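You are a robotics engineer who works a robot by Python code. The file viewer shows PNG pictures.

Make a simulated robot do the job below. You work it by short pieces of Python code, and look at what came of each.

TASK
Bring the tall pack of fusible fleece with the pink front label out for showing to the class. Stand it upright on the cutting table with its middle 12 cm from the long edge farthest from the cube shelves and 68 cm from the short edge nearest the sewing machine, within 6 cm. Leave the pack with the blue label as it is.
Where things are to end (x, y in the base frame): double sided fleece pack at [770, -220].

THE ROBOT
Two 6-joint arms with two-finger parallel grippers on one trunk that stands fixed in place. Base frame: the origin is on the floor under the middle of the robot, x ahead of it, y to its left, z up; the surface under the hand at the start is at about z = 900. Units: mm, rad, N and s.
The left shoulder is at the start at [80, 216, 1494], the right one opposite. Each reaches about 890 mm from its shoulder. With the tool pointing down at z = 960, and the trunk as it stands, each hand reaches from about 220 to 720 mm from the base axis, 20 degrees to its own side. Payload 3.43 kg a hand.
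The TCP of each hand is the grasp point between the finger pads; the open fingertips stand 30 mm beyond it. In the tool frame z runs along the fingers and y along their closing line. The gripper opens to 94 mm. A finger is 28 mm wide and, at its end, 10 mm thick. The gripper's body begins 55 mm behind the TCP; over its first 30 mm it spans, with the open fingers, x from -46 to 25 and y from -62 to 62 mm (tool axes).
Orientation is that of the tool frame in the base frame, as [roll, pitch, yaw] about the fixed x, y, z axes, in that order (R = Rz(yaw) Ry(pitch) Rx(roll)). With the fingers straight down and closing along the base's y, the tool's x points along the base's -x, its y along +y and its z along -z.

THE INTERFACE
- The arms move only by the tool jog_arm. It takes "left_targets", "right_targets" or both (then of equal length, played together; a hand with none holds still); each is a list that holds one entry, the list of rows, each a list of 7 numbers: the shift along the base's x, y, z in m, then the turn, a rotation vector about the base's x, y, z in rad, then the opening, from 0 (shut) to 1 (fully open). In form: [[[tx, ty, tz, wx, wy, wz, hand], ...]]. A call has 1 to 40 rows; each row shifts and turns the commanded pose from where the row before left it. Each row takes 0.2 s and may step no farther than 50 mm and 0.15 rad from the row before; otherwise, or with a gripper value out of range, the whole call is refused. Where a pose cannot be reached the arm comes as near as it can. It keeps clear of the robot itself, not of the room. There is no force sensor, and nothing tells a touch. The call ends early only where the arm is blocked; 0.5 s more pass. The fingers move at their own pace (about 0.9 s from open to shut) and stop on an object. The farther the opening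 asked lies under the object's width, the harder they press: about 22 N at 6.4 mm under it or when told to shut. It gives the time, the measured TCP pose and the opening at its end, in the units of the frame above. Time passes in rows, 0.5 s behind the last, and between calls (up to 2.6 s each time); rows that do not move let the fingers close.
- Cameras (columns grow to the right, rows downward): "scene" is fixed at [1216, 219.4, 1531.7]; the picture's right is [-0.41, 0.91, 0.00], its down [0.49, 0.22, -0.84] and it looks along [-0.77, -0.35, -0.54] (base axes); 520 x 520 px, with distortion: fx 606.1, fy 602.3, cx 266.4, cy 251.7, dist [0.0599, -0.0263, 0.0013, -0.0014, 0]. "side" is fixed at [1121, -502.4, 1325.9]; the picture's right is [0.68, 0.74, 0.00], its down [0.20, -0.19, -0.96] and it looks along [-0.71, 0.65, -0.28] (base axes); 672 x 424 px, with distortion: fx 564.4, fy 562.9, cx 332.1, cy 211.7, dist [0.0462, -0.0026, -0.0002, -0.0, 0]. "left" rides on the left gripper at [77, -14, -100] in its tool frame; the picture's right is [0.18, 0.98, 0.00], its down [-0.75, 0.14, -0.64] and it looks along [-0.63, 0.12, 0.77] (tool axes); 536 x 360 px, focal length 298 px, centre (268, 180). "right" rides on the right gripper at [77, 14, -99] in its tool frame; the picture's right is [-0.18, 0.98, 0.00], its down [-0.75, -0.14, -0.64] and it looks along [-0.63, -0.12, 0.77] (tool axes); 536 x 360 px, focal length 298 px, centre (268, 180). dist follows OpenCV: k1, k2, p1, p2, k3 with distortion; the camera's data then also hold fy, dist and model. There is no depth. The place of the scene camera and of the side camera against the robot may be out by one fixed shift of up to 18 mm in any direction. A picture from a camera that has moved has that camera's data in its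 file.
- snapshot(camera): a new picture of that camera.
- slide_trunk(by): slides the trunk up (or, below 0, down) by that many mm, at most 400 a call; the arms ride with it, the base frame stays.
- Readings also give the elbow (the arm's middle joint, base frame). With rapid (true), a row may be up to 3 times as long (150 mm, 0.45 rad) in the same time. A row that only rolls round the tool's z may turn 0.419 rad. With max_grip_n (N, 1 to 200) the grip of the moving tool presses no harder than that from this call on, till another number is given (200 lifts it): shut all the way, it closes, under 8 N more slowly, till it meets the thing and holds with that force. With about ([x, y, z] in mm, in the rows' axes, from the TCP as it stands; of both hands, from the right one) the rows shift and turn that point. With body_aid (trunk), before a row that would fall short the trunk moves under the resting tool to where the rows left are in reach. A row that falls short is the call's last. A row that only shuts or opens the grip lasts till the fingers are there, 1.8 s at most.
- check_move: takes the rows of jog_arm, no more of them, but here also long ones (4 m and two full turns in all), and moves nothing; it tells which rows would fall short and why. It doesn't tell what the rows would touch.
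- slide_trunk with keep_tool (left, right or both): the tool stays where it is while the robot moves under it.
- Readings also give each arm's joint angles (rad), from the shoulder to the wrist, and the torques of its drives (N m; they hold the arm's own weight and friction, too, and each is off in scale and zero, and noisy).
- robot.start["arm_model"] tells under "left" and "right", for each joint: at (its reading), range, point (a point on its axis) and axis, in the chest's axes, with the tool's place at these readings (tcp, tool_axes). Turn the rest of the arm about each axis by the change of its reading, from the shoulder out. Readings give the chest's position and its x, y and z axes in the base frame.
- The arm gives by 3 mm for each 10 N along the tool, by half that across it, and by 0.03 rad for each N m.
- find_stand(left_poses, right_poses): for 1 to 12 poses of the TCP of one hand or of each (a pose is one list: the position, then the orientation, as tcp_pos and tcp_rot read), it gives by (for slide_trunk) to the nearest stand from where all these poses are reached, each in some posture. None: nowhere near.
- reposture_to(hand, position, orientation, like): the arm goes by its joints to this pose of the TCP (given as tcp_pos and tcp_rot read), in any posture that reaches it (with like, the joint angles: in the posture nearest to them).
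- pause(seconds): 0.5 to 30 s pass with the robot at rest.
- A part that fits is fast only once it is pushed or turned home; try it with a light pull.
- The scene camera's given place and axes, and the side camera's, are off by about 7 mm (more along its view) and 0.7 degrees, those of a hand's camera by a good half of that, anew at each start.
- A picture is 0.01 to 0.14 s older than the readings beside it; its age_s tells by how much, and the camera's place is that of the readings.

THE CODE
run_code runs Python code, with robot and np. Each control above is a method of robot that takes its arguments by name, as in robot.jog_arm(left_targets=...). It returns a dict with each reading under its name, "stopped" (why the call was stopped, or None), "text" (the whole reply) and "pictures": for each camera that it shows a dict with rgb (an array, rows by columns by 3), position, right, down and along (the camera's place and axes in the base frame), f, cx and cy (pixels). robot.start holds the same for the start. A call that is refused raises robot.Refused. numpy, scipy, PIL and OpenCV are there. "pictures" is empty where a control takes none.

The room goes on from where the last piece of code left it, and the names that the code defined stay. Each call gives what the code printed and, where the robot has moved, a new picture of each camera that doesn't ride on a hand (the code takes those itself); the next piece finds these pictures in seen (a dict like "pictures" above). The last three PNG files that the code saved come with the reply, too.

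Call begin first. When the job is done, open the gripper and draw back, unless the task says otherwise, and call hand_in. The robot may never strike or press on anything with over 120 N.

Request:
begin()

```text
The code runs in /workdir/runs/start0.
clock: 0.0
left_tcp_pos: [683.6, 216.2, 1171.3]
left_tcp_rot: [-3.14, -0.001, -3.141]
left_grip_width: 94.2
left_joint angles: [0.0, 0.848, 0.0, 1.136, 0.0, -1.984, 0.0]
left_joint torques: [0.61, 14.37, -1.6, 5.83, -0.07, -0.09, 0.02]
left_elbow: [376.5, 215.5, 1284.3]
right_tcp_pos: [682.6, -215.5, 1162.6]
right_tcp_rot: [-3.14, 0.001, 3.141]
right_grip_width: 94.0
right_joint angles: [0.0, 0.841, 0.0, 1.124, 0.0, -1.965, 0.0]
right_joint torques: [0.72, 19.82, 2.16, 8.74, 0.2, 0.08, 0.08]
right_elbow: [375.3, -215.4, 1279.7]
trunk travel left (down, up): [-825.0, 15.0]
chest position: [2.2, 0.3, 1493.8]
chest axes: [[1.0, 0.0, -0.0003], [0.0, 1.0, 0.0], [0.0003, 0.0, 1.0]]
at 0 s; pictures: scene, side
```

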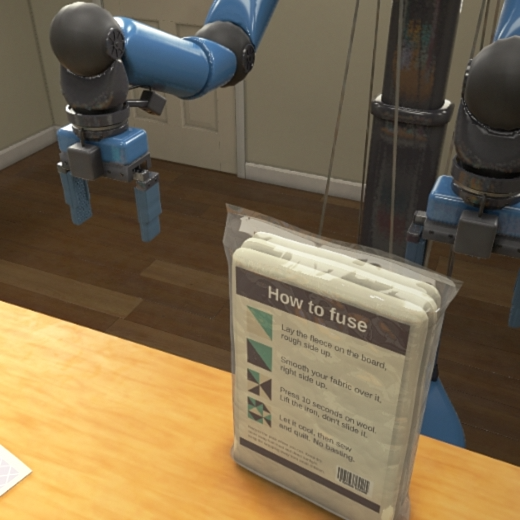

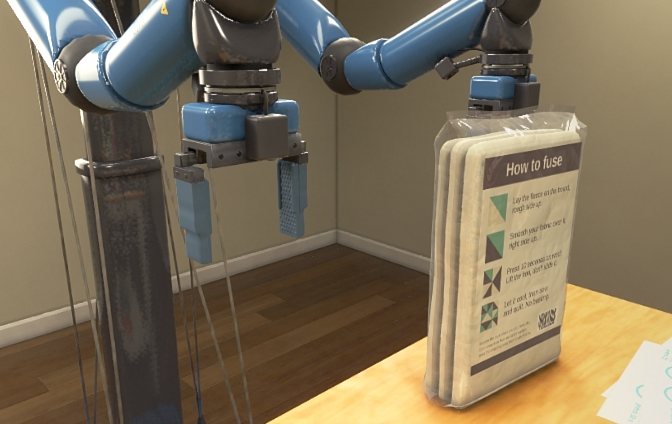

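```python
from PIL import Image
print(robot.start.keys())
print(robot.start['arm_model'])
def snap(c,name=None,sc=2):
    r=robot.snapshot(camera=c)
    p=r['pictures'][c]
    im=Image.fromarray(p['rgb'])
    im.resize((im.width*sc,im.height*sc),Image.LANCZOS).save((name or c)+'.png')
    return p
L0=snap('left');R0=snap('right')
print({k:v for k,v in L0.items() if k!='rgb'})
print({k:v for k,v in robot.start['pictures']['scene'].items() if k!='rgb'})
```

```text
dict_keys(['stopped', 'text', 'clock', 'left_tcp_pos', 'left_tcp_rot', 'left_grip_width', 'left_joint angles', 'left_joint torques', 'left_elbow', 'right_tcp_pos', 'right_tcp_rot', 'right_grip_width', 'right_joint angles', 'right_joint torques', 'right_elbow', 'trunk travel left (down, up)', 'chest position', 'chest axes', 'pictures', 'arm_model'])
{'left': {'at': [0.0, 0.84858, 0.0, 1.13621, -0.00017, -1.98479, -0.00035], 'range': [[-1.8675, 1.8675], [-1.15192, 2.16421], [0.0, 0.0], [0.03491, 2.56563], [-2.86234, 2.86234], [-2.00713, 2.00713], [-3.00197, 3.00197]], 'point': [[79.4, 215.6, 102.1], [79.5, 215.6, 0.2], [161.1, 215.6, -71.6], [376.0, 215.6, -211.5], [483.9, 215.6, -204.5], [681.6, 215.6, -117.5], [681.6, 215.6, -187.5]], 'axis': [[-0.0003, 0.0, 1.0], [0.0, -1.0, 0.0], [0.0, 0.0, 0.0], [0.0, -1.0, 0.0], [-0.9154, 0.0, -0.4025], [0.0001, -1.0, -0.0001], [-0.0003, -0.0001, 1.0]], 'slides': [False, False, False, False, False, False, False], 'tcp': [681.6, 215.7, -322.5], 'tool_axes': [[-1.0, 0.0002, -0.0003], [0.0002, 1.0, 0.0001], [0.0003, 0.0001, -1.0]]}, 'right': {'at': [0.0, 0.84142, 0.0, 1.12312, 0.0, -1.96454, 0.00017], 'range': [[-1.8675, 1.8675], [-1.15192, 2.16421], [0.0, 0.0], [0.03491, 2.56563], [-2.86234, 2.86234], [-2.00713, 2.00713], [-3.00197, 3.00197]], 'point': [[79.4, -215.6, 102.1],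 [79.5, -215.6, 0.2], [160.6, -215.6, -72.2], [374.5, -215.6, -213.6], [482.5, -215.6, -208.7], [681.9, -215.7, -125.8], [681.9, -215.7, -195.8]], 'axis': [[0.0003, 0.0, -1.0], [0.0, -1.0, 0.0], [0.0, 0.0, 0.0], [0.0, -1.0, 0.0], [0.9233, 0.0, 0.384], [-0.0001, -1.0, 0.0], [0.0004, 0.0, -1.0]], 'slides': [False, False, False, False, False, False, False], 'tcp': [682.0, -215.7, -330.8], 'tool_axes': [[-1.0, 0.0002, -0.0004], [0.0002, 1.0, 0.0], [0.0004, 0.0, -1.0]]}}
{'position': array([ 605.2,  201.7, 1271.1]), 'right': array([-1.834e-01,  9.831e-01,  3.000e-04]), 'down': array([0.7541, 0.1405, 0.6417]), 'along': array([ 0.6307,  0.1179, -0.767 ]), 'f': 297.5, 'cx': 268.0, 'cy': 180.0, 'age_s': 0.114}
{'position': array([1216. ,  219.4, 1531.7]), 'right': array([-0.4096,  0.9122,  0.    ]), 'down': array([ 0.4888,  0.2195, -0.8443]), 'along': array([-0.7702, -0.3459, -0.5359]), 'f': 606.1, 'cx': 266.4, 'cy': 251.7, 'fy': 602.3, 'dist': array([ 0.0599, -0.0263,  0.0013, -0.0014,  0.    ]), 'model': 'radial', 'age_s': 0.118}
at 0 s; pictures: left.png, right.png
```

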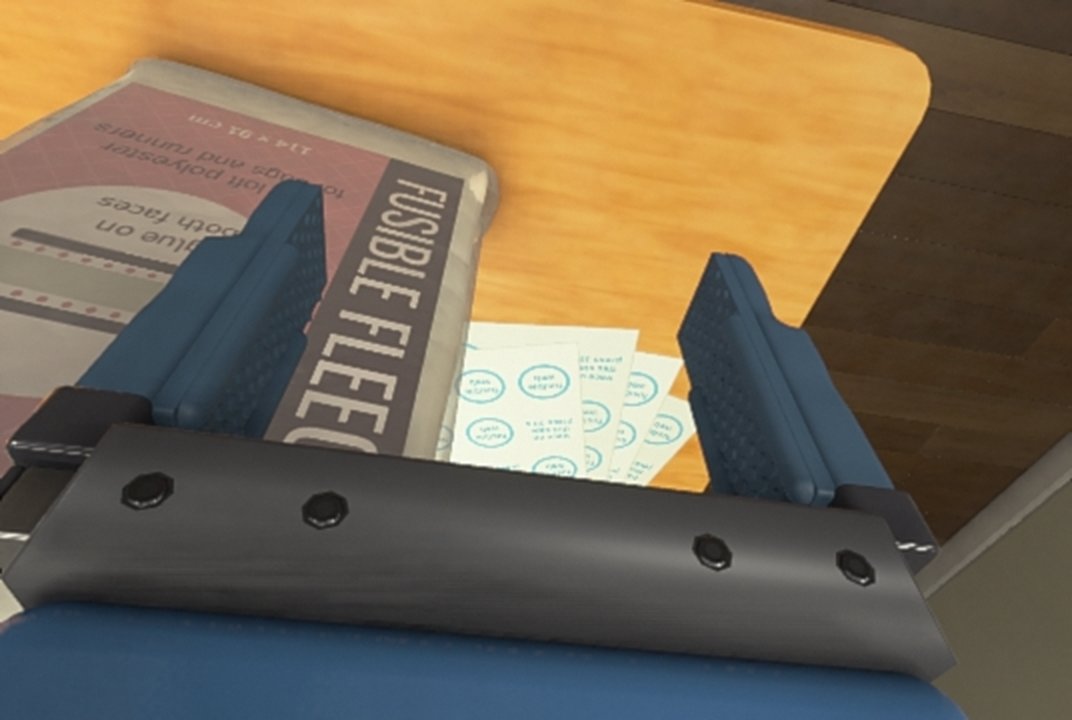

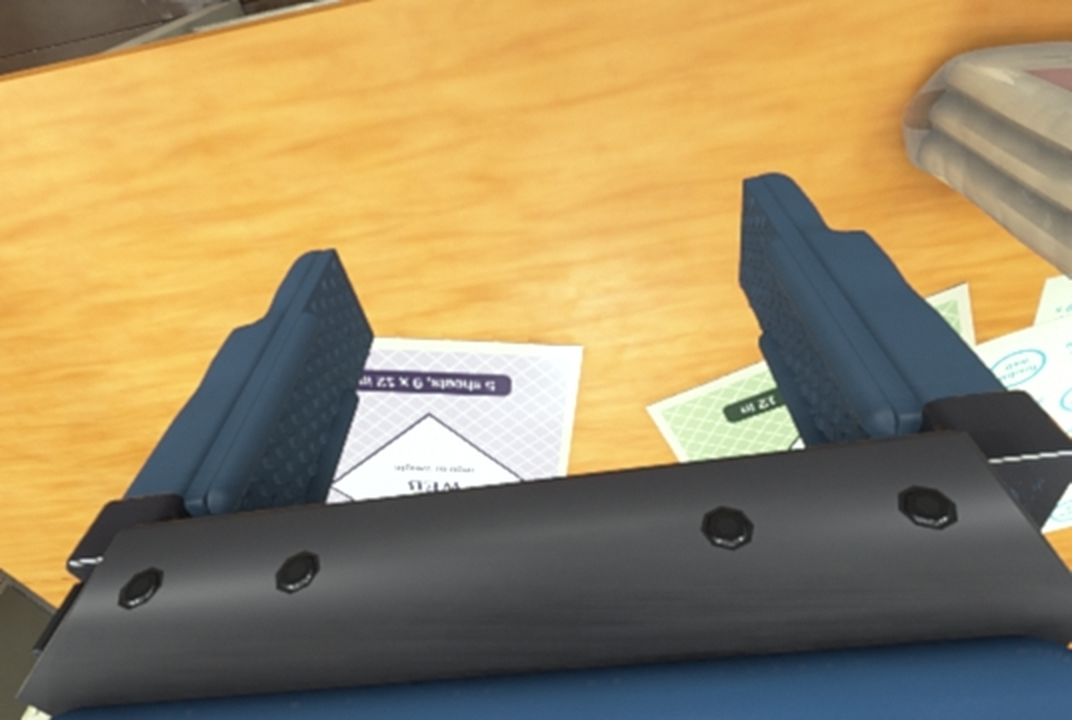

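```python
import cv2
from scipy.spatial.transform import Rotation as Rot
def ray(p,u,v):
    fx=p['f'];fy=p.get('fy',fx)
    K=np.array([[fx,0,p['cx']],[0,fy,p['cy']],[0,0,1.]])
    d=np.array(p.get('dist',np.zeros(5)),float)
    x,y=cv2.undistortPoints(np.array([[[u,v]]],float),K,d)[0,0]
    r=x*np.array(p['right'])+y*np.array(p['down'])+np.array(p['along'])
    return np.array(p['position'],float),r/np.linalg.norm(r)
def onz(p,u,v,z=900):
    o,d=ray(p,u,v);return o+d*(z-o[2])/d[2]
def proj(p,P):
    P=np.atleast_2d(np.array(P,float))-p['position']
    c=np.stack([P@p['right'],P@p['down'],P@p['along']],1)
    fx=p['f'];fy=p.get('fy',fx)
    K=np.array([[fx,0,p['cx']],[0,fy,p['cy']],[0,0,1.]])
    d=np.array(p.get('dist',np.zeros(5)),float)
    return cv2.projectPoints(c,np.zeros(3),np.zeros(3),K,d)[0][:,0]
def tri(*obs):
    A=np.zeros((3,3));b=np.zeros(3);rs=[]
    for p,u,v in obs:
        o,d=ray(p,u,v);M=np.eye(3)-np.outer(d,d);A+=M;b+=M@o;rs.append((o,M))
    X=np.linalg.solve(A,b)
    return X.round(1),[round(np.linalg.norm(M@(X-o)),1) for o,M in rs]
def save(p,name,sc=2,crop=None):
    im=Image.fromarray(p['rgb'])
    if crop: im=im.crop(crop)
    im.resize((im.width*sc,im.height*sc),Image.LANCZOS).save(name+'.png')
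S0=robot.start['pictures']['scene'];D0=robot.start['pictures']['side']
save(S0,'scene',2);save(D0,'side',2)
print(onz(L0,67,34),onz(L0,247,85))
print(onz(R0,455,60),onz(R0,470,30),onz(R0,457,80))
print('table',onz(L0,350,2),onz(L0,440,20),onz(L0,465,45),onz(L0,402,165),onz(R0,0,40),onz(R0,170,0))
print(onz(D0,427,393),onz(D0,460,410),onz(D0,560,362),onz(S0,232,462),onz(S0,340,519))
```

```text
[737.07023417  -9.29695101 900.        ] [759.01113271 203.08948988 900.        ]
[763.4999754   -5.11152106 900.        ] [732.07850625   4.41473145 900.        ] [789.4922495    2.45247803 900.        ]
table [646.78274672 299.98689132 900.        ] [644.94869082 405.52101788 900.        ] [663.79724071 449.03301201 900.        ] [842.04029656 458.76314718 900.        ] [ 644.48036903 -518.74971194  900.        ] [ 642.97287891 -313.23143769  900.        ]
[735.27664546  18.09359266 900.        ] [784.38979387  19.81238898 900.        ] [813.47329691 216.63443013 900.        ] [775.16482231 -25.51779763 900.        ] [793.95652197 121.78216068 900.        ]
at 0 s; pictures: scene.png, side.png
```

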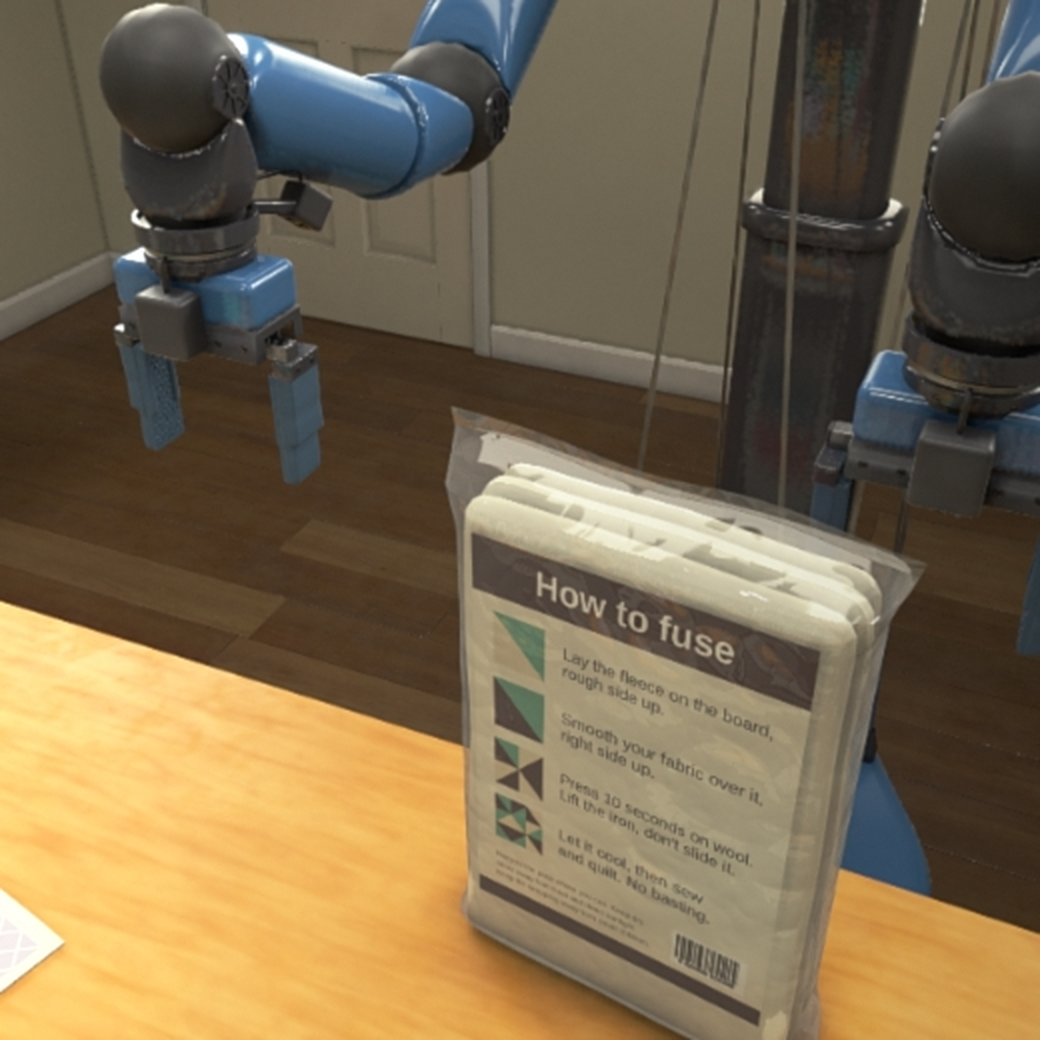

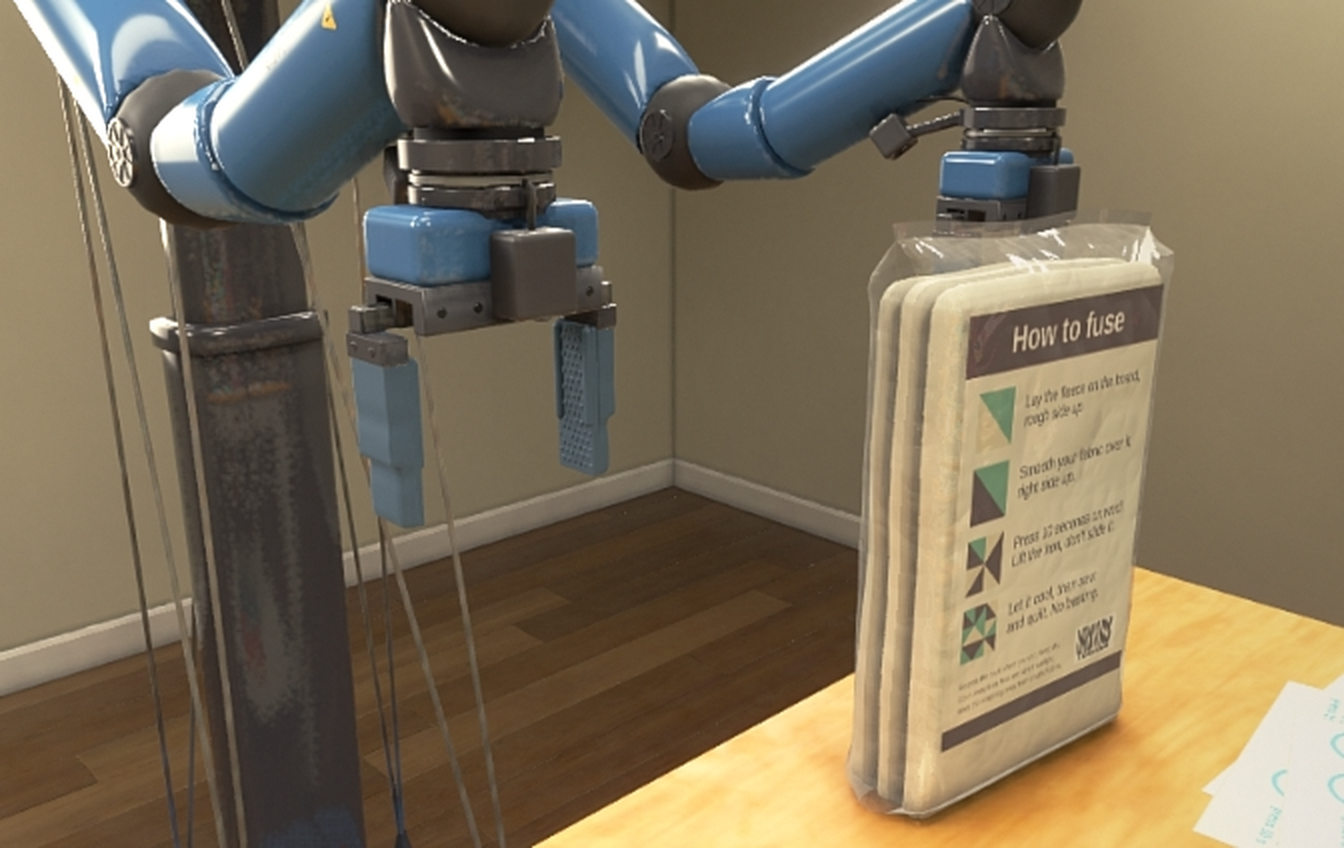

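```python
pts={'bTL':((472,531),(970,316)),'bTR':((820,652),(1164,285)),'bBL':((473,585),(965,380)),'bBR':((812,712),(1158,337)),
'sL':((480,888),(941,752)),'sR':((759,1025),(1120,668)),'sealL':((453,407),(893,224)),'sealR':((925,565),(1152,212))}
for k,(a,b) in pts.items():
    print(k,tri((S0,a[0]/2-.25,a[1]/2-.25),(D0,b[0]/2-.25,b[1]/2-.25)))
print(proj(S0,[[682.6,-215.5-52,1132.6],[682.6,-215.5+52,1132.6]])*2,proj(D0,[[682.6,-215.5-52,1132.6],[682.6,-215.5+52,1132.6]])*2)
print(tri((S0,163/2,443/2),(D0,399/2,523/2)),tri((S0,302/2,475/2),(D0,584/2,470/2)))
```

```text
bTL (array([ 802.9,    2.7, 1219.5]), [np.float64(1.5), np.float64(1.5)])
bTR (array([ 826. ,  169.3, 1220.3]), [np.float64(2.0), np.float64(2.0)])
bBL (array([ 802.6,    1.9, 1186.6]), [np.float64(2.6), np.float64(2.6)])
bBR (array([ 826.1,  169.9, 1188.7]), [np.float64(1.9), np.float64(1.9)])
sL (array([ 8.038e+02, -4.000e-01,  9.696e+02]), [np.float64(4.9), np.float64(4.9)])
sR (array([825.2, 167.4, 971.6]), [np.float64(5.8), np.float64(5.8)])
sealL (array([ 770.5,  -22. , 1264.8]), [np.float64(0.3), np.float64(0.3)])
sealR (array([ 800.9,  199.8, 1257.8]), [np.float64(0.2), np.float64(0.2)])
[[185.8665818  456.73835209]
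 [322.86956373 490.99000841]] [[392.32668345 538.55757963]
 [572.45858155 487.42872703]]
(array([ 696.4, -271.9, 1146.9]), [np.float64(1.7), np.float64(1.7)]) (array([ 696.5, -167.9, 1148.4]), [np.float64(2.0), np.float64(2.0)])
at 0 s; pictures: none, as the robot has not moved
```

```python
st=dict(robot.start)
def upd(r):
    global st
    for k,v in r.items():
        if k!='pictures': st[k]=v
    return r
def pose(h): return np.array(st[h+'_tcp_pos'],float),Rot.from_euler('xyz',st[h+'_tcp_rot'])
grip={'left':1.0,'right':1.0}
def rows_to(h,P=None,R=None,g=None,v=25,w=0.1,frm=None,ease=True):
    p0,r0=frm or pose(h)
    P=p0 if P is None else np.array(P,float); R=r0 if R is None else R
    d=P-p0; rv=(R*r0.inv()).as_rotvec()
    n=max(1,int(np.ceil(max(np.linalg.norm(d)/v,np.linalg.norm(rv)/w))))
    if ease and n>=3:
        wt=np.array([.33,.67]+[1]*(n-2)+[.67,.33])
    else: wt=np.ones(n)
    wt=wt/wt.sum()
    g=grip[h] if g is None else g
    return [[*(d*k/1000),*(rv*k),g] for k in wt]
def show():
    for h in('left','right'): print(h,st[h+'_tcp_pos'],st[h+'_tcp_rot'],st[h+'_grip_width'],'q',st[h+'_joint angles'],'tq',st[h+'_joint torques'],'elb',st[h+'_elbow'])
    print('chest',st['chest position'],'stopped',st['stopped'])
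def run(h,rows,**kw):
    rows=[[float(x) for x in r] for r in rows]
    for i in range(0,len(rows),40):
        r=upd(robot.jog_arm(**{h+'_targets':[rows[i:i+40]]},**kw))
        if r['stopped']: print('STOPPED',r['stopped']);break
    grip[h]=rows[-1][6]
    return r
def chk(h,rows):
    rows=[[float(x) for x in r] for r in rows]
    r=robot.check_move(**{h+'_targets':[rows]});print(r['text']);return r
def frame(z,x):
    z=np.array(z,float);z/=np.linalg.norm(z);x=np.array(x,float);x-=z*(x@z);x/=np.linalg.norm(x)
    return Rot.from_matrix(np.stack([x,np.cross(z,x),z],1))
for n,uv in dict(purple=(291,173),purple2=(187,169),green=(323,203),green2=(484,142),sheet=(523,139)).items(): print(n,onz(R0,*uv))
rows=rows_to('left',[520,260,1220])
chk('left',rows)
Rl=Rot.from_euler('y',-0.55)*pose('left')[1]
rows=rows_to('left',[560,300,1280],Rl)
chk('left',rows)
```

```text
purple [ 897.64551618 -219.60455867  900.        ]
purple2 [ 860.26293366 -375.82320707  900.        ]
green [ 972.26219384 -175.0700332   900.        ]
green2 [892.38764936  60.1176802  900.        ]
sheet [897.26705372 113.31504095 900.        ]
left hand would fall short: row 2, 3, 4, 5, 6, 7, 8, 9, 10 (row 2: joint 5 at its end (1 is at the shoulder); short by 15.0 mm and 0.0 rad; no clear posture reaches the last pose from here; with body_aid the robot looks for a place from which the rows are in reach)
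left hand would fall short: row 2, 3, 4, 5, 6, 7, 8, 9 (row 2: joint 5 at its end (1 is at the shoulder); short by 10.0 mm and 0.017 rad; no clear posture reaches the last pose from here; it does with the tool turned by [0.157, -0.192, 0.105] rad about the base axes; with body_aid the robot looks for a place from which the rows are in reach)
at 0 s; pictures: scene, side
```

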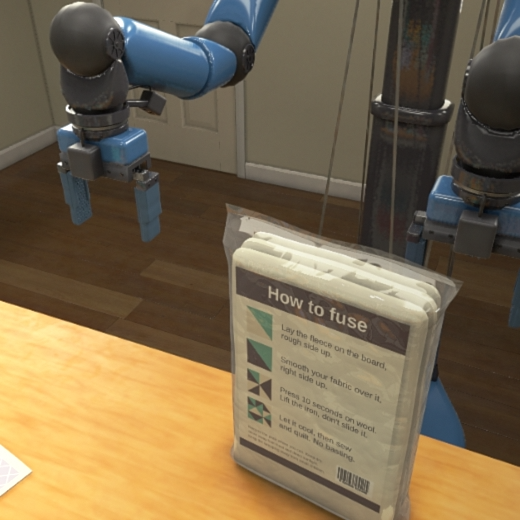

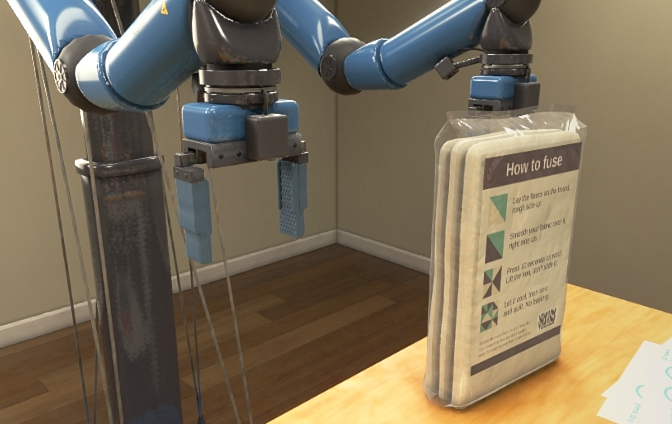

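```python
from scipy.optimize import least_squares
AM=robot.start['arm_model']
def fk(h,q,chest=None):
    m=AM[h];chest=np.array(st['chest position'] if chest is None else chest,float)
    Rm=np.eye(3);t=np.zeros(3);pts=[]
    for i in range(7):
        p=np.array(m['point'][i]);pts.append(Rm@p+t+chest)
        if i==2: continue
        a=np.array(m['axis'][i]);a=a/np.linalg.norm(a)
        Ri=Rot.from_rotvec(a*(q[i]-m['at'][i])).as_matrix()
        t=Rm@(p-Ri@p)+t;Rm=Rm@Ri
    return Rm@np.array(m['tcp'])+t+chest,Rot.from_matrix(Rm@np.array(m['tool_axes']).T),pts
def ik(h,P,R,q0=None,chest=None):
    q0=np.array(st[h+'_joint angles'] if q0 is None else q0,float);idx=[0,1,3,4,5,6]
    def f(x):
        q=np.zeros(7);q[idx]=x;p,r,_=fk(h,q,chest)
        return np.r_[p-P,300*(r*R.inv()).as_rotvec()]
    s=least_squares(f,q0[idx]);q=np.zeros(7);q[idx]=s.x
    return q,np.linalg.norm(s.fun)
def jrows(h,q1,q0=None,dq=0.08,g=None):
    q0=np.array(st[h+'_joint angles'] if q0 is None else q0,float);q1=np.array(q1,float)
    n=max(2,int(np.ceil(np.abs(q1-q0).max()/dq)))
    while True:
        s=np.linspace(0,1,n+3);s=0.5*s+0.5*(3*s**2-2*s**3)
        ps=[fk(h,q0+(q1-q0)*k)[:2] for k in s]
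        rows=[[*((b[0]-a[0])/1000),*(b[1]*a[1].inv()).as_rotvec(),grip[h] if g is None else g] for a,b in zip(ps,ps[1:])]
        A=np.array(rows)
        if np.linalg.norm(A[:,:3],axis=1).max()<0.035 and np.linalg.norm(A[:,3:6],axis=1).max()<0.13: break
        n+=1
    return rows,np.array([p[0] for p in ps])
np.set_printoptions(precision=3,suppress=True)
for q in ([0.35,0.848,0,1.136,0,-1.984,0],[0.3,1.25,0,2.0,0,-1.95,0],[0.4,1.3,0,2.2,0,-1.5,0],[0.4,1.0,0,1.8,0,-1.5,0]):
    p,r,pts=fk('left',q);print(q,p,r.as_matrix()[:,2],pts[3],pts[5])
u=np.array([np.sin(.135),np.cos(.135),0]);C=np.array([772,93,1140.])
for dz in(-150,-250,-350):
  ch=np.array(st['chest position'])+[0,0,dz]
  for d in(60,180):
    print(dz,d,ik('right',C-u*d,frame(u,[0,0,1]),[0,.5,0,.6,-1.5,-1.5,1.5],ch),ik('right',C-u*d,frame(u,[0,0,1]),[0,.5,0,.6,1.5,-1.5,-1.5],ch))
```

```text
[0.35, 0.848, 0, 1.136, 0, -1.984, 0] [ 647.229  422.397 1170.876] [ 0. -0. -1.] [ 360.108  317.529 1282.123] [ 647.249  422.354 1375.876]
[0.3, 1.25, 0, 2.0, 0, -1.95, 0] [ 612.337  380.155 1679.856] [ 0.921  0.285 -0.267] [ 421.461  321.014 1414.974] [ 423.649  321.721 1734.696]
[0.4, 1.3, 0, 2.2, 0, -1.5, 0] [ 513.343  398.546 1828.502] [0.837 0.354 0.416] [ 412.497  355.78  1432.844] [ 341.682  325.879 1743.196]
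[0.4, 1.0, 0, 1.8, 0, -1.5, 0] [ 692.978  474.461 1561.488] [ 0.888  0.375 -0.267] [ 381.081  342.485 1329.439] [ 511.068  397.479 1616.33 ]
-150 60 (array([-0.07 ,  1.167,  0.   ,  0.218,  1.609, -1.365,  1.382]), np.float64(2.6488615784782232)) (array([-0.07 ,  1.167,  0.   ,  0.218,  1.609, -1.365,  1.382]), np.float64(2.648861578666203))
-150 180 (array([ 0.114,  1.003,  0.   ,  0.557,  1.571, -1.55 ,  1.56 ]), np.float64(4.315104845284491e-13)) (array([ 0.114,  1.32 ,  0.   , -0.121,  1.578, -1.551,  1.199]), np.float64(3.714154516155405e-13))
-250 60 (array([-0.07 ,  1.087,  0.   ,  0.699,  1.527, -1.371,  1.791]), np.float64(1.2108069503500184e-12)) (array([-0.07 ,  1.536,  0.   , -0.263,  1.632, -1.375,  1.267]), np.float64(4.907511289503397e-13))
-250 180 (array([ 0.114,  1.017,  0.   ,  0.843,  1.565, -1.551,  1.86 ]), np.float64(3.12655440866926e-13)) (array([ 0.114,  1.6  ,  0.   , -0.407,  1.578, -1.551,  1.193]), np.float64(3.1347752143391167e-13))
-350 60 (array([-0.07 ,  1.195,  0.   ,  0.791,  1.487, -1.384,  1.995]), np.float64(2.1222117236622126e-11)) (array([-0.07 ,  1.195,  0.   ,  0.791,  1.487, -1.384,  1.995]), np.float64(6.169425336332104e-13))
-350 180 (array([ 0.114,  1.136,  0.   ,  0.918,  1.561, -1.552,  2.055]), np.float64(3.8952250368493374e-13)) (array([ 0.114,  1.136,  0.   ,  0.918,  1.561, -1.552,  2.055]), np.float64(9.822209870132532e-12))
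at 0 s; pictures: none, as the robot has not moved
```

```python
rows,ps=jrows('left',[0.35,0.848,0,1.136,0,-1.984,0]);run('left',rows)
L1=snap('left','l1')
rows,ps=jrows('left',[0.40,0.9,0,1.5,0,-1.9,0]);print(ps[-1]);run('left',rows)
q=[0.40,0.9,0,1.5,0,-1.9,0.9]
rows,ps=jrows('left',[0.40,0.9,0,1.5,0,-1.9,-0.8]);run('left',rows)
L2=snap('left','l2');show();print(L2['along'])
```

```text
[ 677.586  468.019 1327.186]
left [677.5, 466.7, 1325.5] [2.77, 0.343, 2.676] 94.2 q [0.401, 0.897, 0.0, 1.499, 0.003, -1.897, -0.799] tq [0.18, 14.67, -1.42, 4.72, -0.22, 0.55, 0.06] elb [360.9, 336.5, 1294.0]
right [682.5, -215.5, 1162.8] [-3.14, 0.001, 3.141] 94.0 q [0.0, 0.841, 0.0, 1.122, 0.0, -1.965, 0.0] tq [0.49, 19.88, 2.23, 8.71, 0.17, 0.09, 0.11] elb [375.3, -215.4, 1279.7]
chest [2.1, 0.5, 1493.8] stopped None
[ 0.906 -0.021 -0.422]
at 7 s; pictures: scene, side, l1.png, l2.png
```

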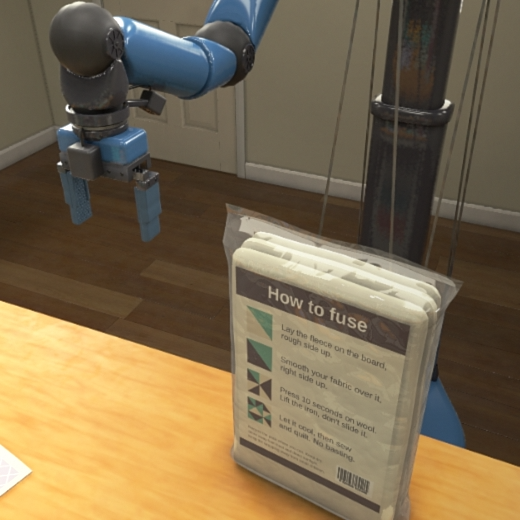

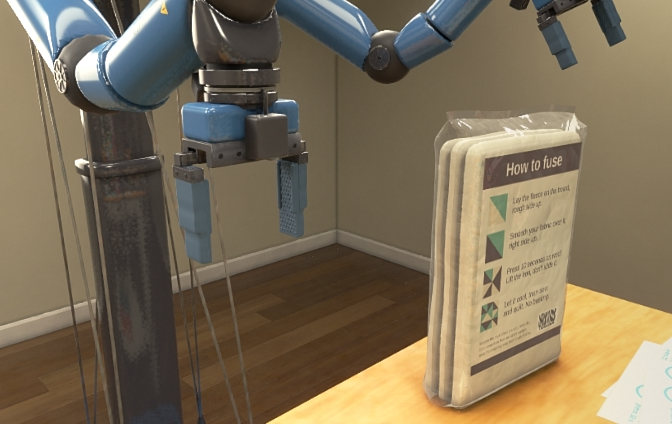

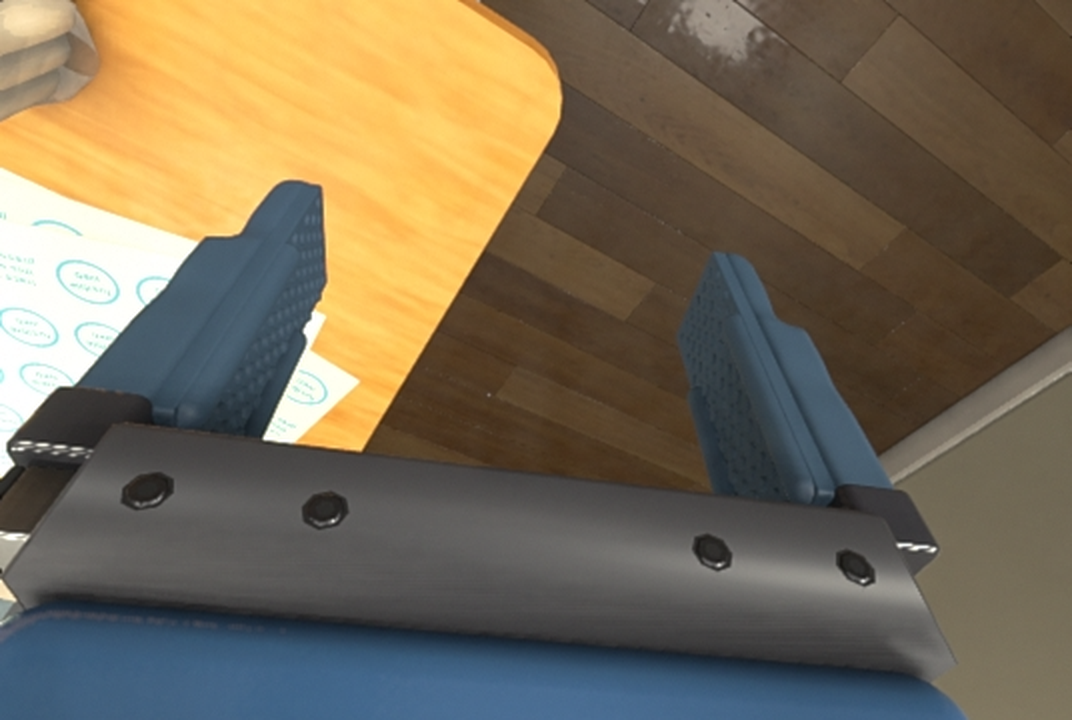

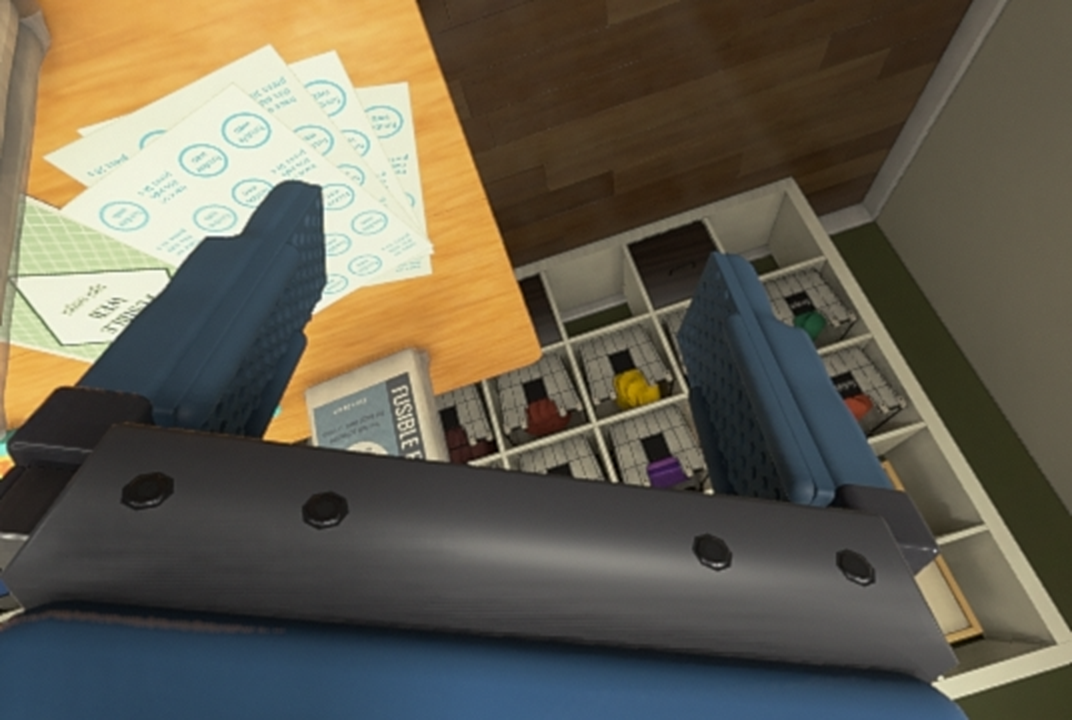

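```python
rows,ps=jrows('left',[0.40,0.9,0,1.5,0,-1.9,-1.9]);run('left',rows)
L3=snap('left','l3')
ch=np.array(st['chest position'])+[0,0,-250]
Rg=frame(u,[0,0,1])
qp,e=ik('right',C-u*230,Rg,[0.114,1.017,0,0.843,1.565,-1.551,1.86],ch);print(qp,e)
rows,ps=jrows('right',qp);print(ps[::3]);r=chk('right',rows)
```

```text
[ 0.192  1.022  0.     0.833  1.587 -1.626  1.856] 1.1515092559468062e-12
[[ 683.735 -215.3   1162.403]
 [ 690.717 -201.159 1165.248]
 [ 699.6   -181.511 1173.853]
 [ 709.008 -159.501 1191.363]
 [ 717.941 -139.31  1219.207]
 [ 725.758 -125.08  1256.065]
 [ 732.088 -119.341 1297.872]
 [ 736.759 -121.837 1338.891]
 [ 739.81  -129.43  1373.257]]
every row is in reach
at 11 s; pictures: scene, side, l3.png
```

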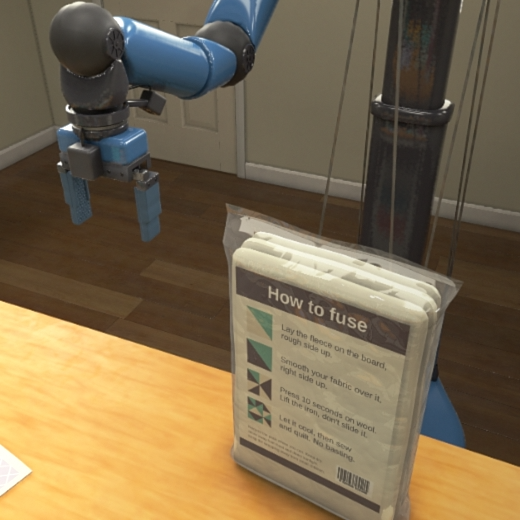

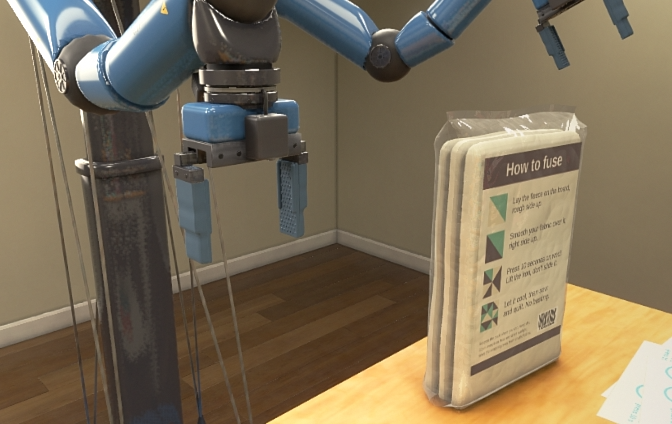

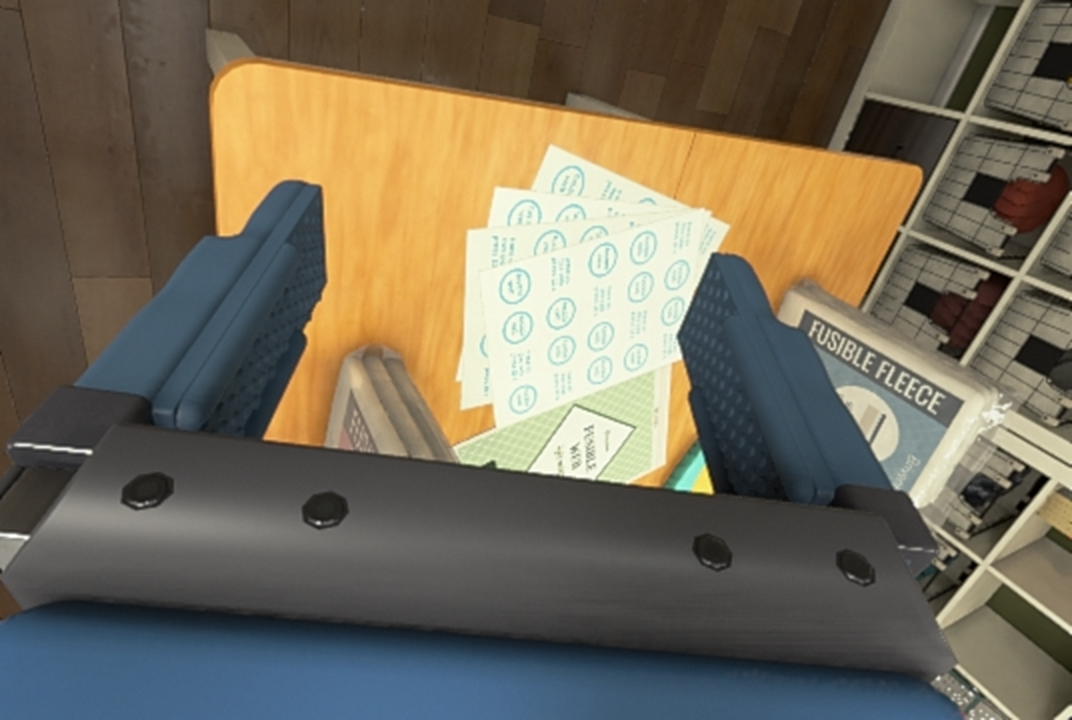

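```python
rows,ps=jrows('right',[0.3,0.9,0,1.5,0,-1.9,0.75]);print(ps[::3]);run('right',rows)
R1=snap('right','r1');show();print(R1['along'])
```

```text
[[ 683.735 -215.3   1162.403]
 [ 697.043 -252.856 1193.904]
 [ 707.473 -309.909 1242.125]
 [ 706.728 -367.691 1292.256]
 [ 699.707 -406.548 1327.243]]
left [677.0, 467.5, 1326.7] [2.666, -0.151, 1.679] 94.2 q [0.401, 0.904, 0.0, 1.494, 0.005, -1.902, -1.899] tq [0.56, 14.44, -1.18, 5.01, -0.11, 0.52, -0.06] elb [363.7, 333.4, 1297.0]
right [699.3, -406.0, 1326.5] [2.784, 0.365, 2.026] 94.0 q [0.297, 0.899, 0.0, 1.503, -0.003, -1.897, 0.749] tq [0.21, 20.32, 2.15, 7.79, 0.1, 0.79, 0.08] elb [372.4, -307.5, 1295.3]
chest [2.0, 0.2, 1493.8] stopped None
[ 0.522 -0.702 -0.484]
at 13 s; pictures: scene, side, r1.png
```

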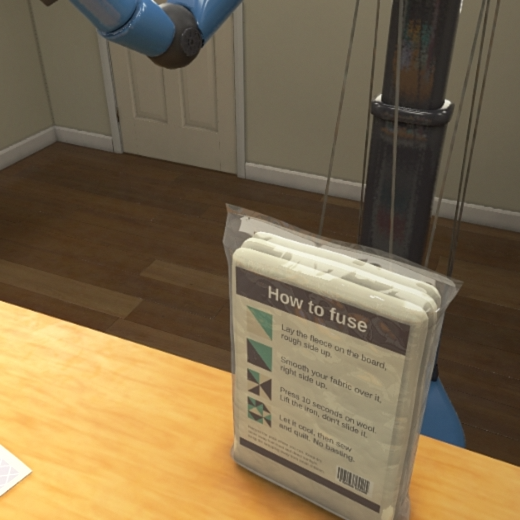

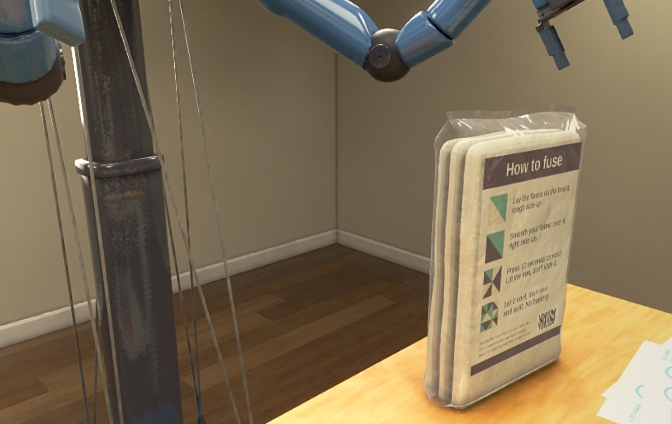

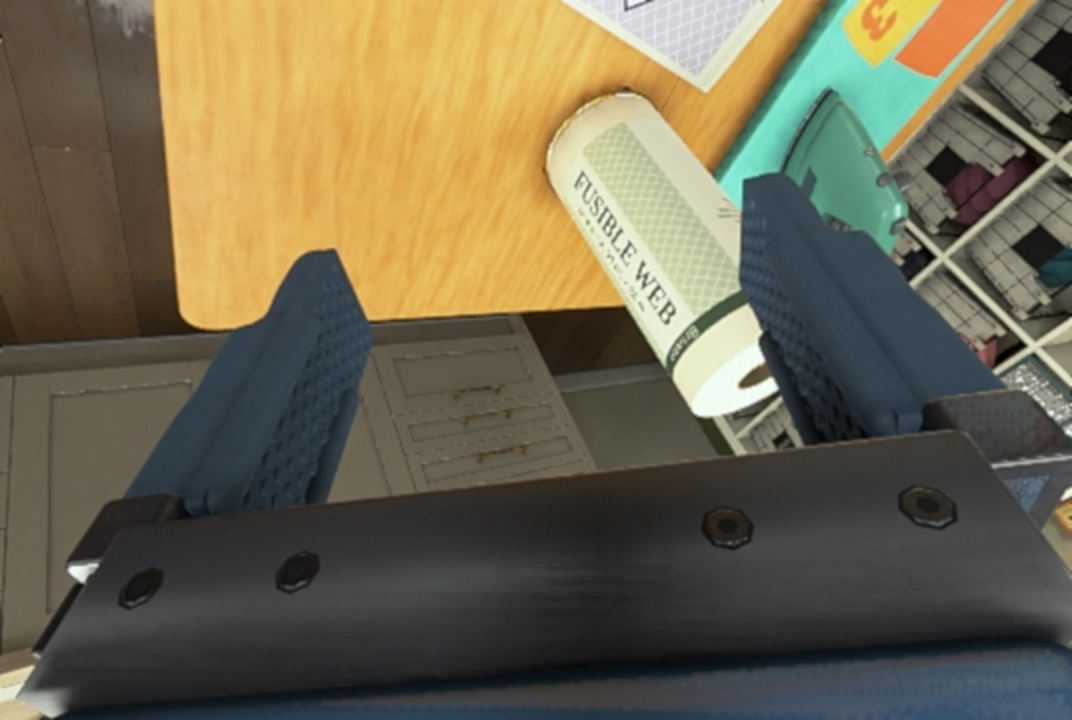

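```python
for n,uv in dict(e1=(78,2),e2=(88,145),s1=(190,160),s2=(305,153),roll1=(273,78),roll2=(313,45),roll3=(288,54),purple=(352,46)).items(): print(n,onz(R1,*uv))
rows,ps=jrows('right',qp);print(ps[::3]);run('right',rows)
R2=snap('right','r2');show();print(R2['along'])
```

```text
e1 [ 648.814 -552.203  900.   ]
e2 [ 645.321 -834.559  900.   ]
s1 [ 868.382 -901.931  900.   ]
s2 [1249.215 -903.497  900.   ]
roll1 [1007.716 -640.399  900.   ]
roll2 [1069.519 -552.821  900.   ]
roll3 [1018.468 -580.631  900.   ]
purple [1176.453 -539.29   900.   ]
[[ 700.277 -405.532 1327.914]
 [ 716.603 -373.476 1317.788]
 [ 733.119 -325.874 1308.629]
 [ 743.492 -270.185 1307.252]
 [ 746.256 -216.758 1317.704]
 [ 744.362 -174.962 1338.57 ]
 [ 741.898 -149.029 1363.516]
 [ 740.954 -136.977 1384.81 ]]
left [677.1, 467.5, 1326.6] [2.666, -0.151, 1.679] 94.2 q [0.401, 0.904, 0.0, 1.494, 0.005, -1.902, -1.899] tq [0.59, 14.26, -1.65, 5.43, -0.06, 0.48, -0.05] elb [363.7, 333.4, 1297.0]
right [738.8, -137.3, 1390.5] [-0.124, -1.568, -1.58] 94.0 q [0.194, 1.023, 0.0, 0.831, 1.59, -1.63, 1.855] tq [0.18, 21.17, 2.27, 8.72, 1.45, 0.54, 0.03] elb [402.7, -277.9, 1336.2]
chest [2.2, 0.3, 1493.8] stopped None
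[-0.017  0.778 -0.628]
at 18 s; pictures: scene, side, r2.png
```

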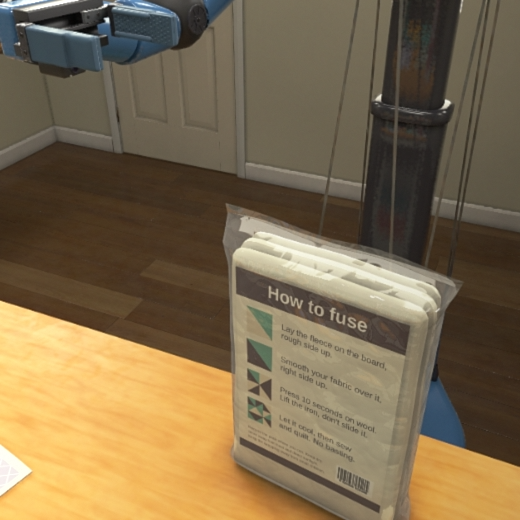

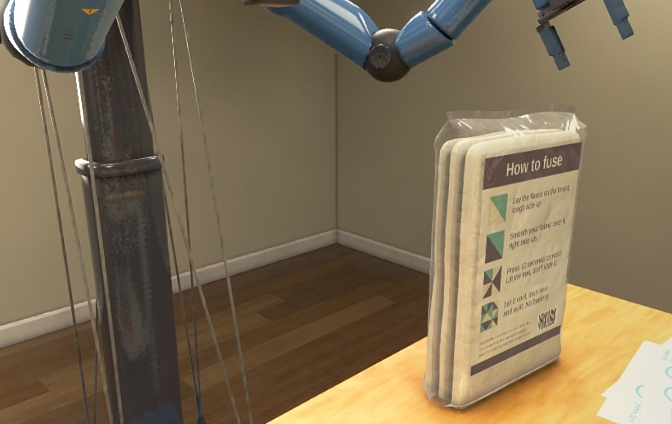

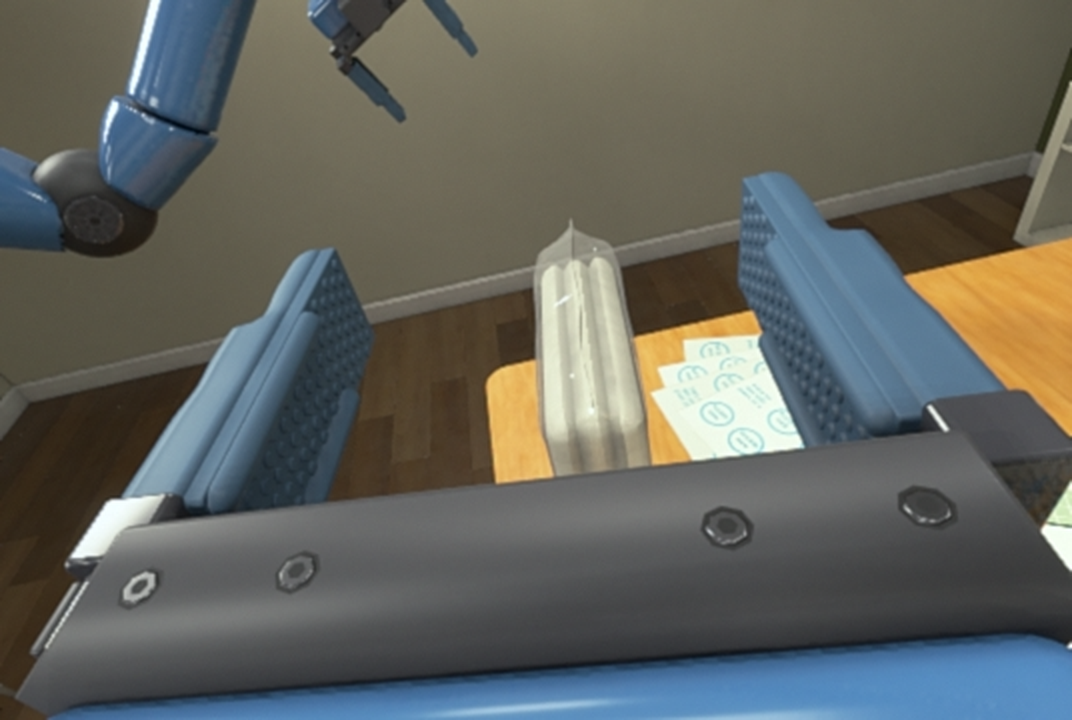

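```python
for uv in [(272,215),(322,210),(267,135),(310,130)]: print(onz(R2,*uv,z=1215))
print(onz(R2,285,110,1250),onz(R2,296,205,1250))
upd(robot.slide_trunk(by=-130));show()
R3=snap('right','r3')
upd(robot.slide_trunk(by=-120));show()
R4=snap('right','r4')
```

```text
[ 730.64    10.071 1215.   ]
[ 788.534    0.064 1215.   ]
[ 748.073  192.934 1215.   ]
[ 817.541  177.574 1215.   ]
[ 784.743  196.602 1250.   ] [ 758.543  -17.82  1250.   ]
left [676.9, 468.7, 1196.7] [2.666, -0.151, 1.679] 94.2 q [0.401, 0.906, 0.0, 1.491, 0.005, -1.901, -1.899] tq [0.31, 13.97, -1.55, 5.15, -0.09, 0.57, -0.02] elb [361.7, 337.3, 1168.6]
right [738.8, -137.6, 1260.4] [0.485, -1.569, -2.191] 94.0 q [0.195, 1.021, 0.0, 0.831, 1.59, -1.63, 1.852] tq [0.67, 21.39, 2.35, 8.55, 1.36, 0.41, 0.08] elb [400.6, -279.4, 1205.6]
chest [0.7, 0.2, 1363.0] stopped None
left [676.2, 468.6, 1078.4] [2.666, -0.151, 1.679] 94.2 q [0.401, 0.902, 0.0, 1.492, 0.005, -1.899, -1.899] tq [0.58, 14.14, -1.46, 5.27, -0.09, 0.6, -0.01] elb [364.6, 333.1, 1049.6]
right [738.7, -137.0, 1140.9] [0.571, -1.568, -2.276] 94.0 q [0.194, 1.019, 0.0, 0.833, 1.59, -1.63, 1.852] tq [0.49, 21.0, 2.23, 8.68, 1.38, 0.41, 0.08] elb [401.9, -280.5, 1087.4]
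chest [-0.8, 0.8, 1244.7] stopped None
at 22 s; pictures: scene, side, r3.png, r4.png
```

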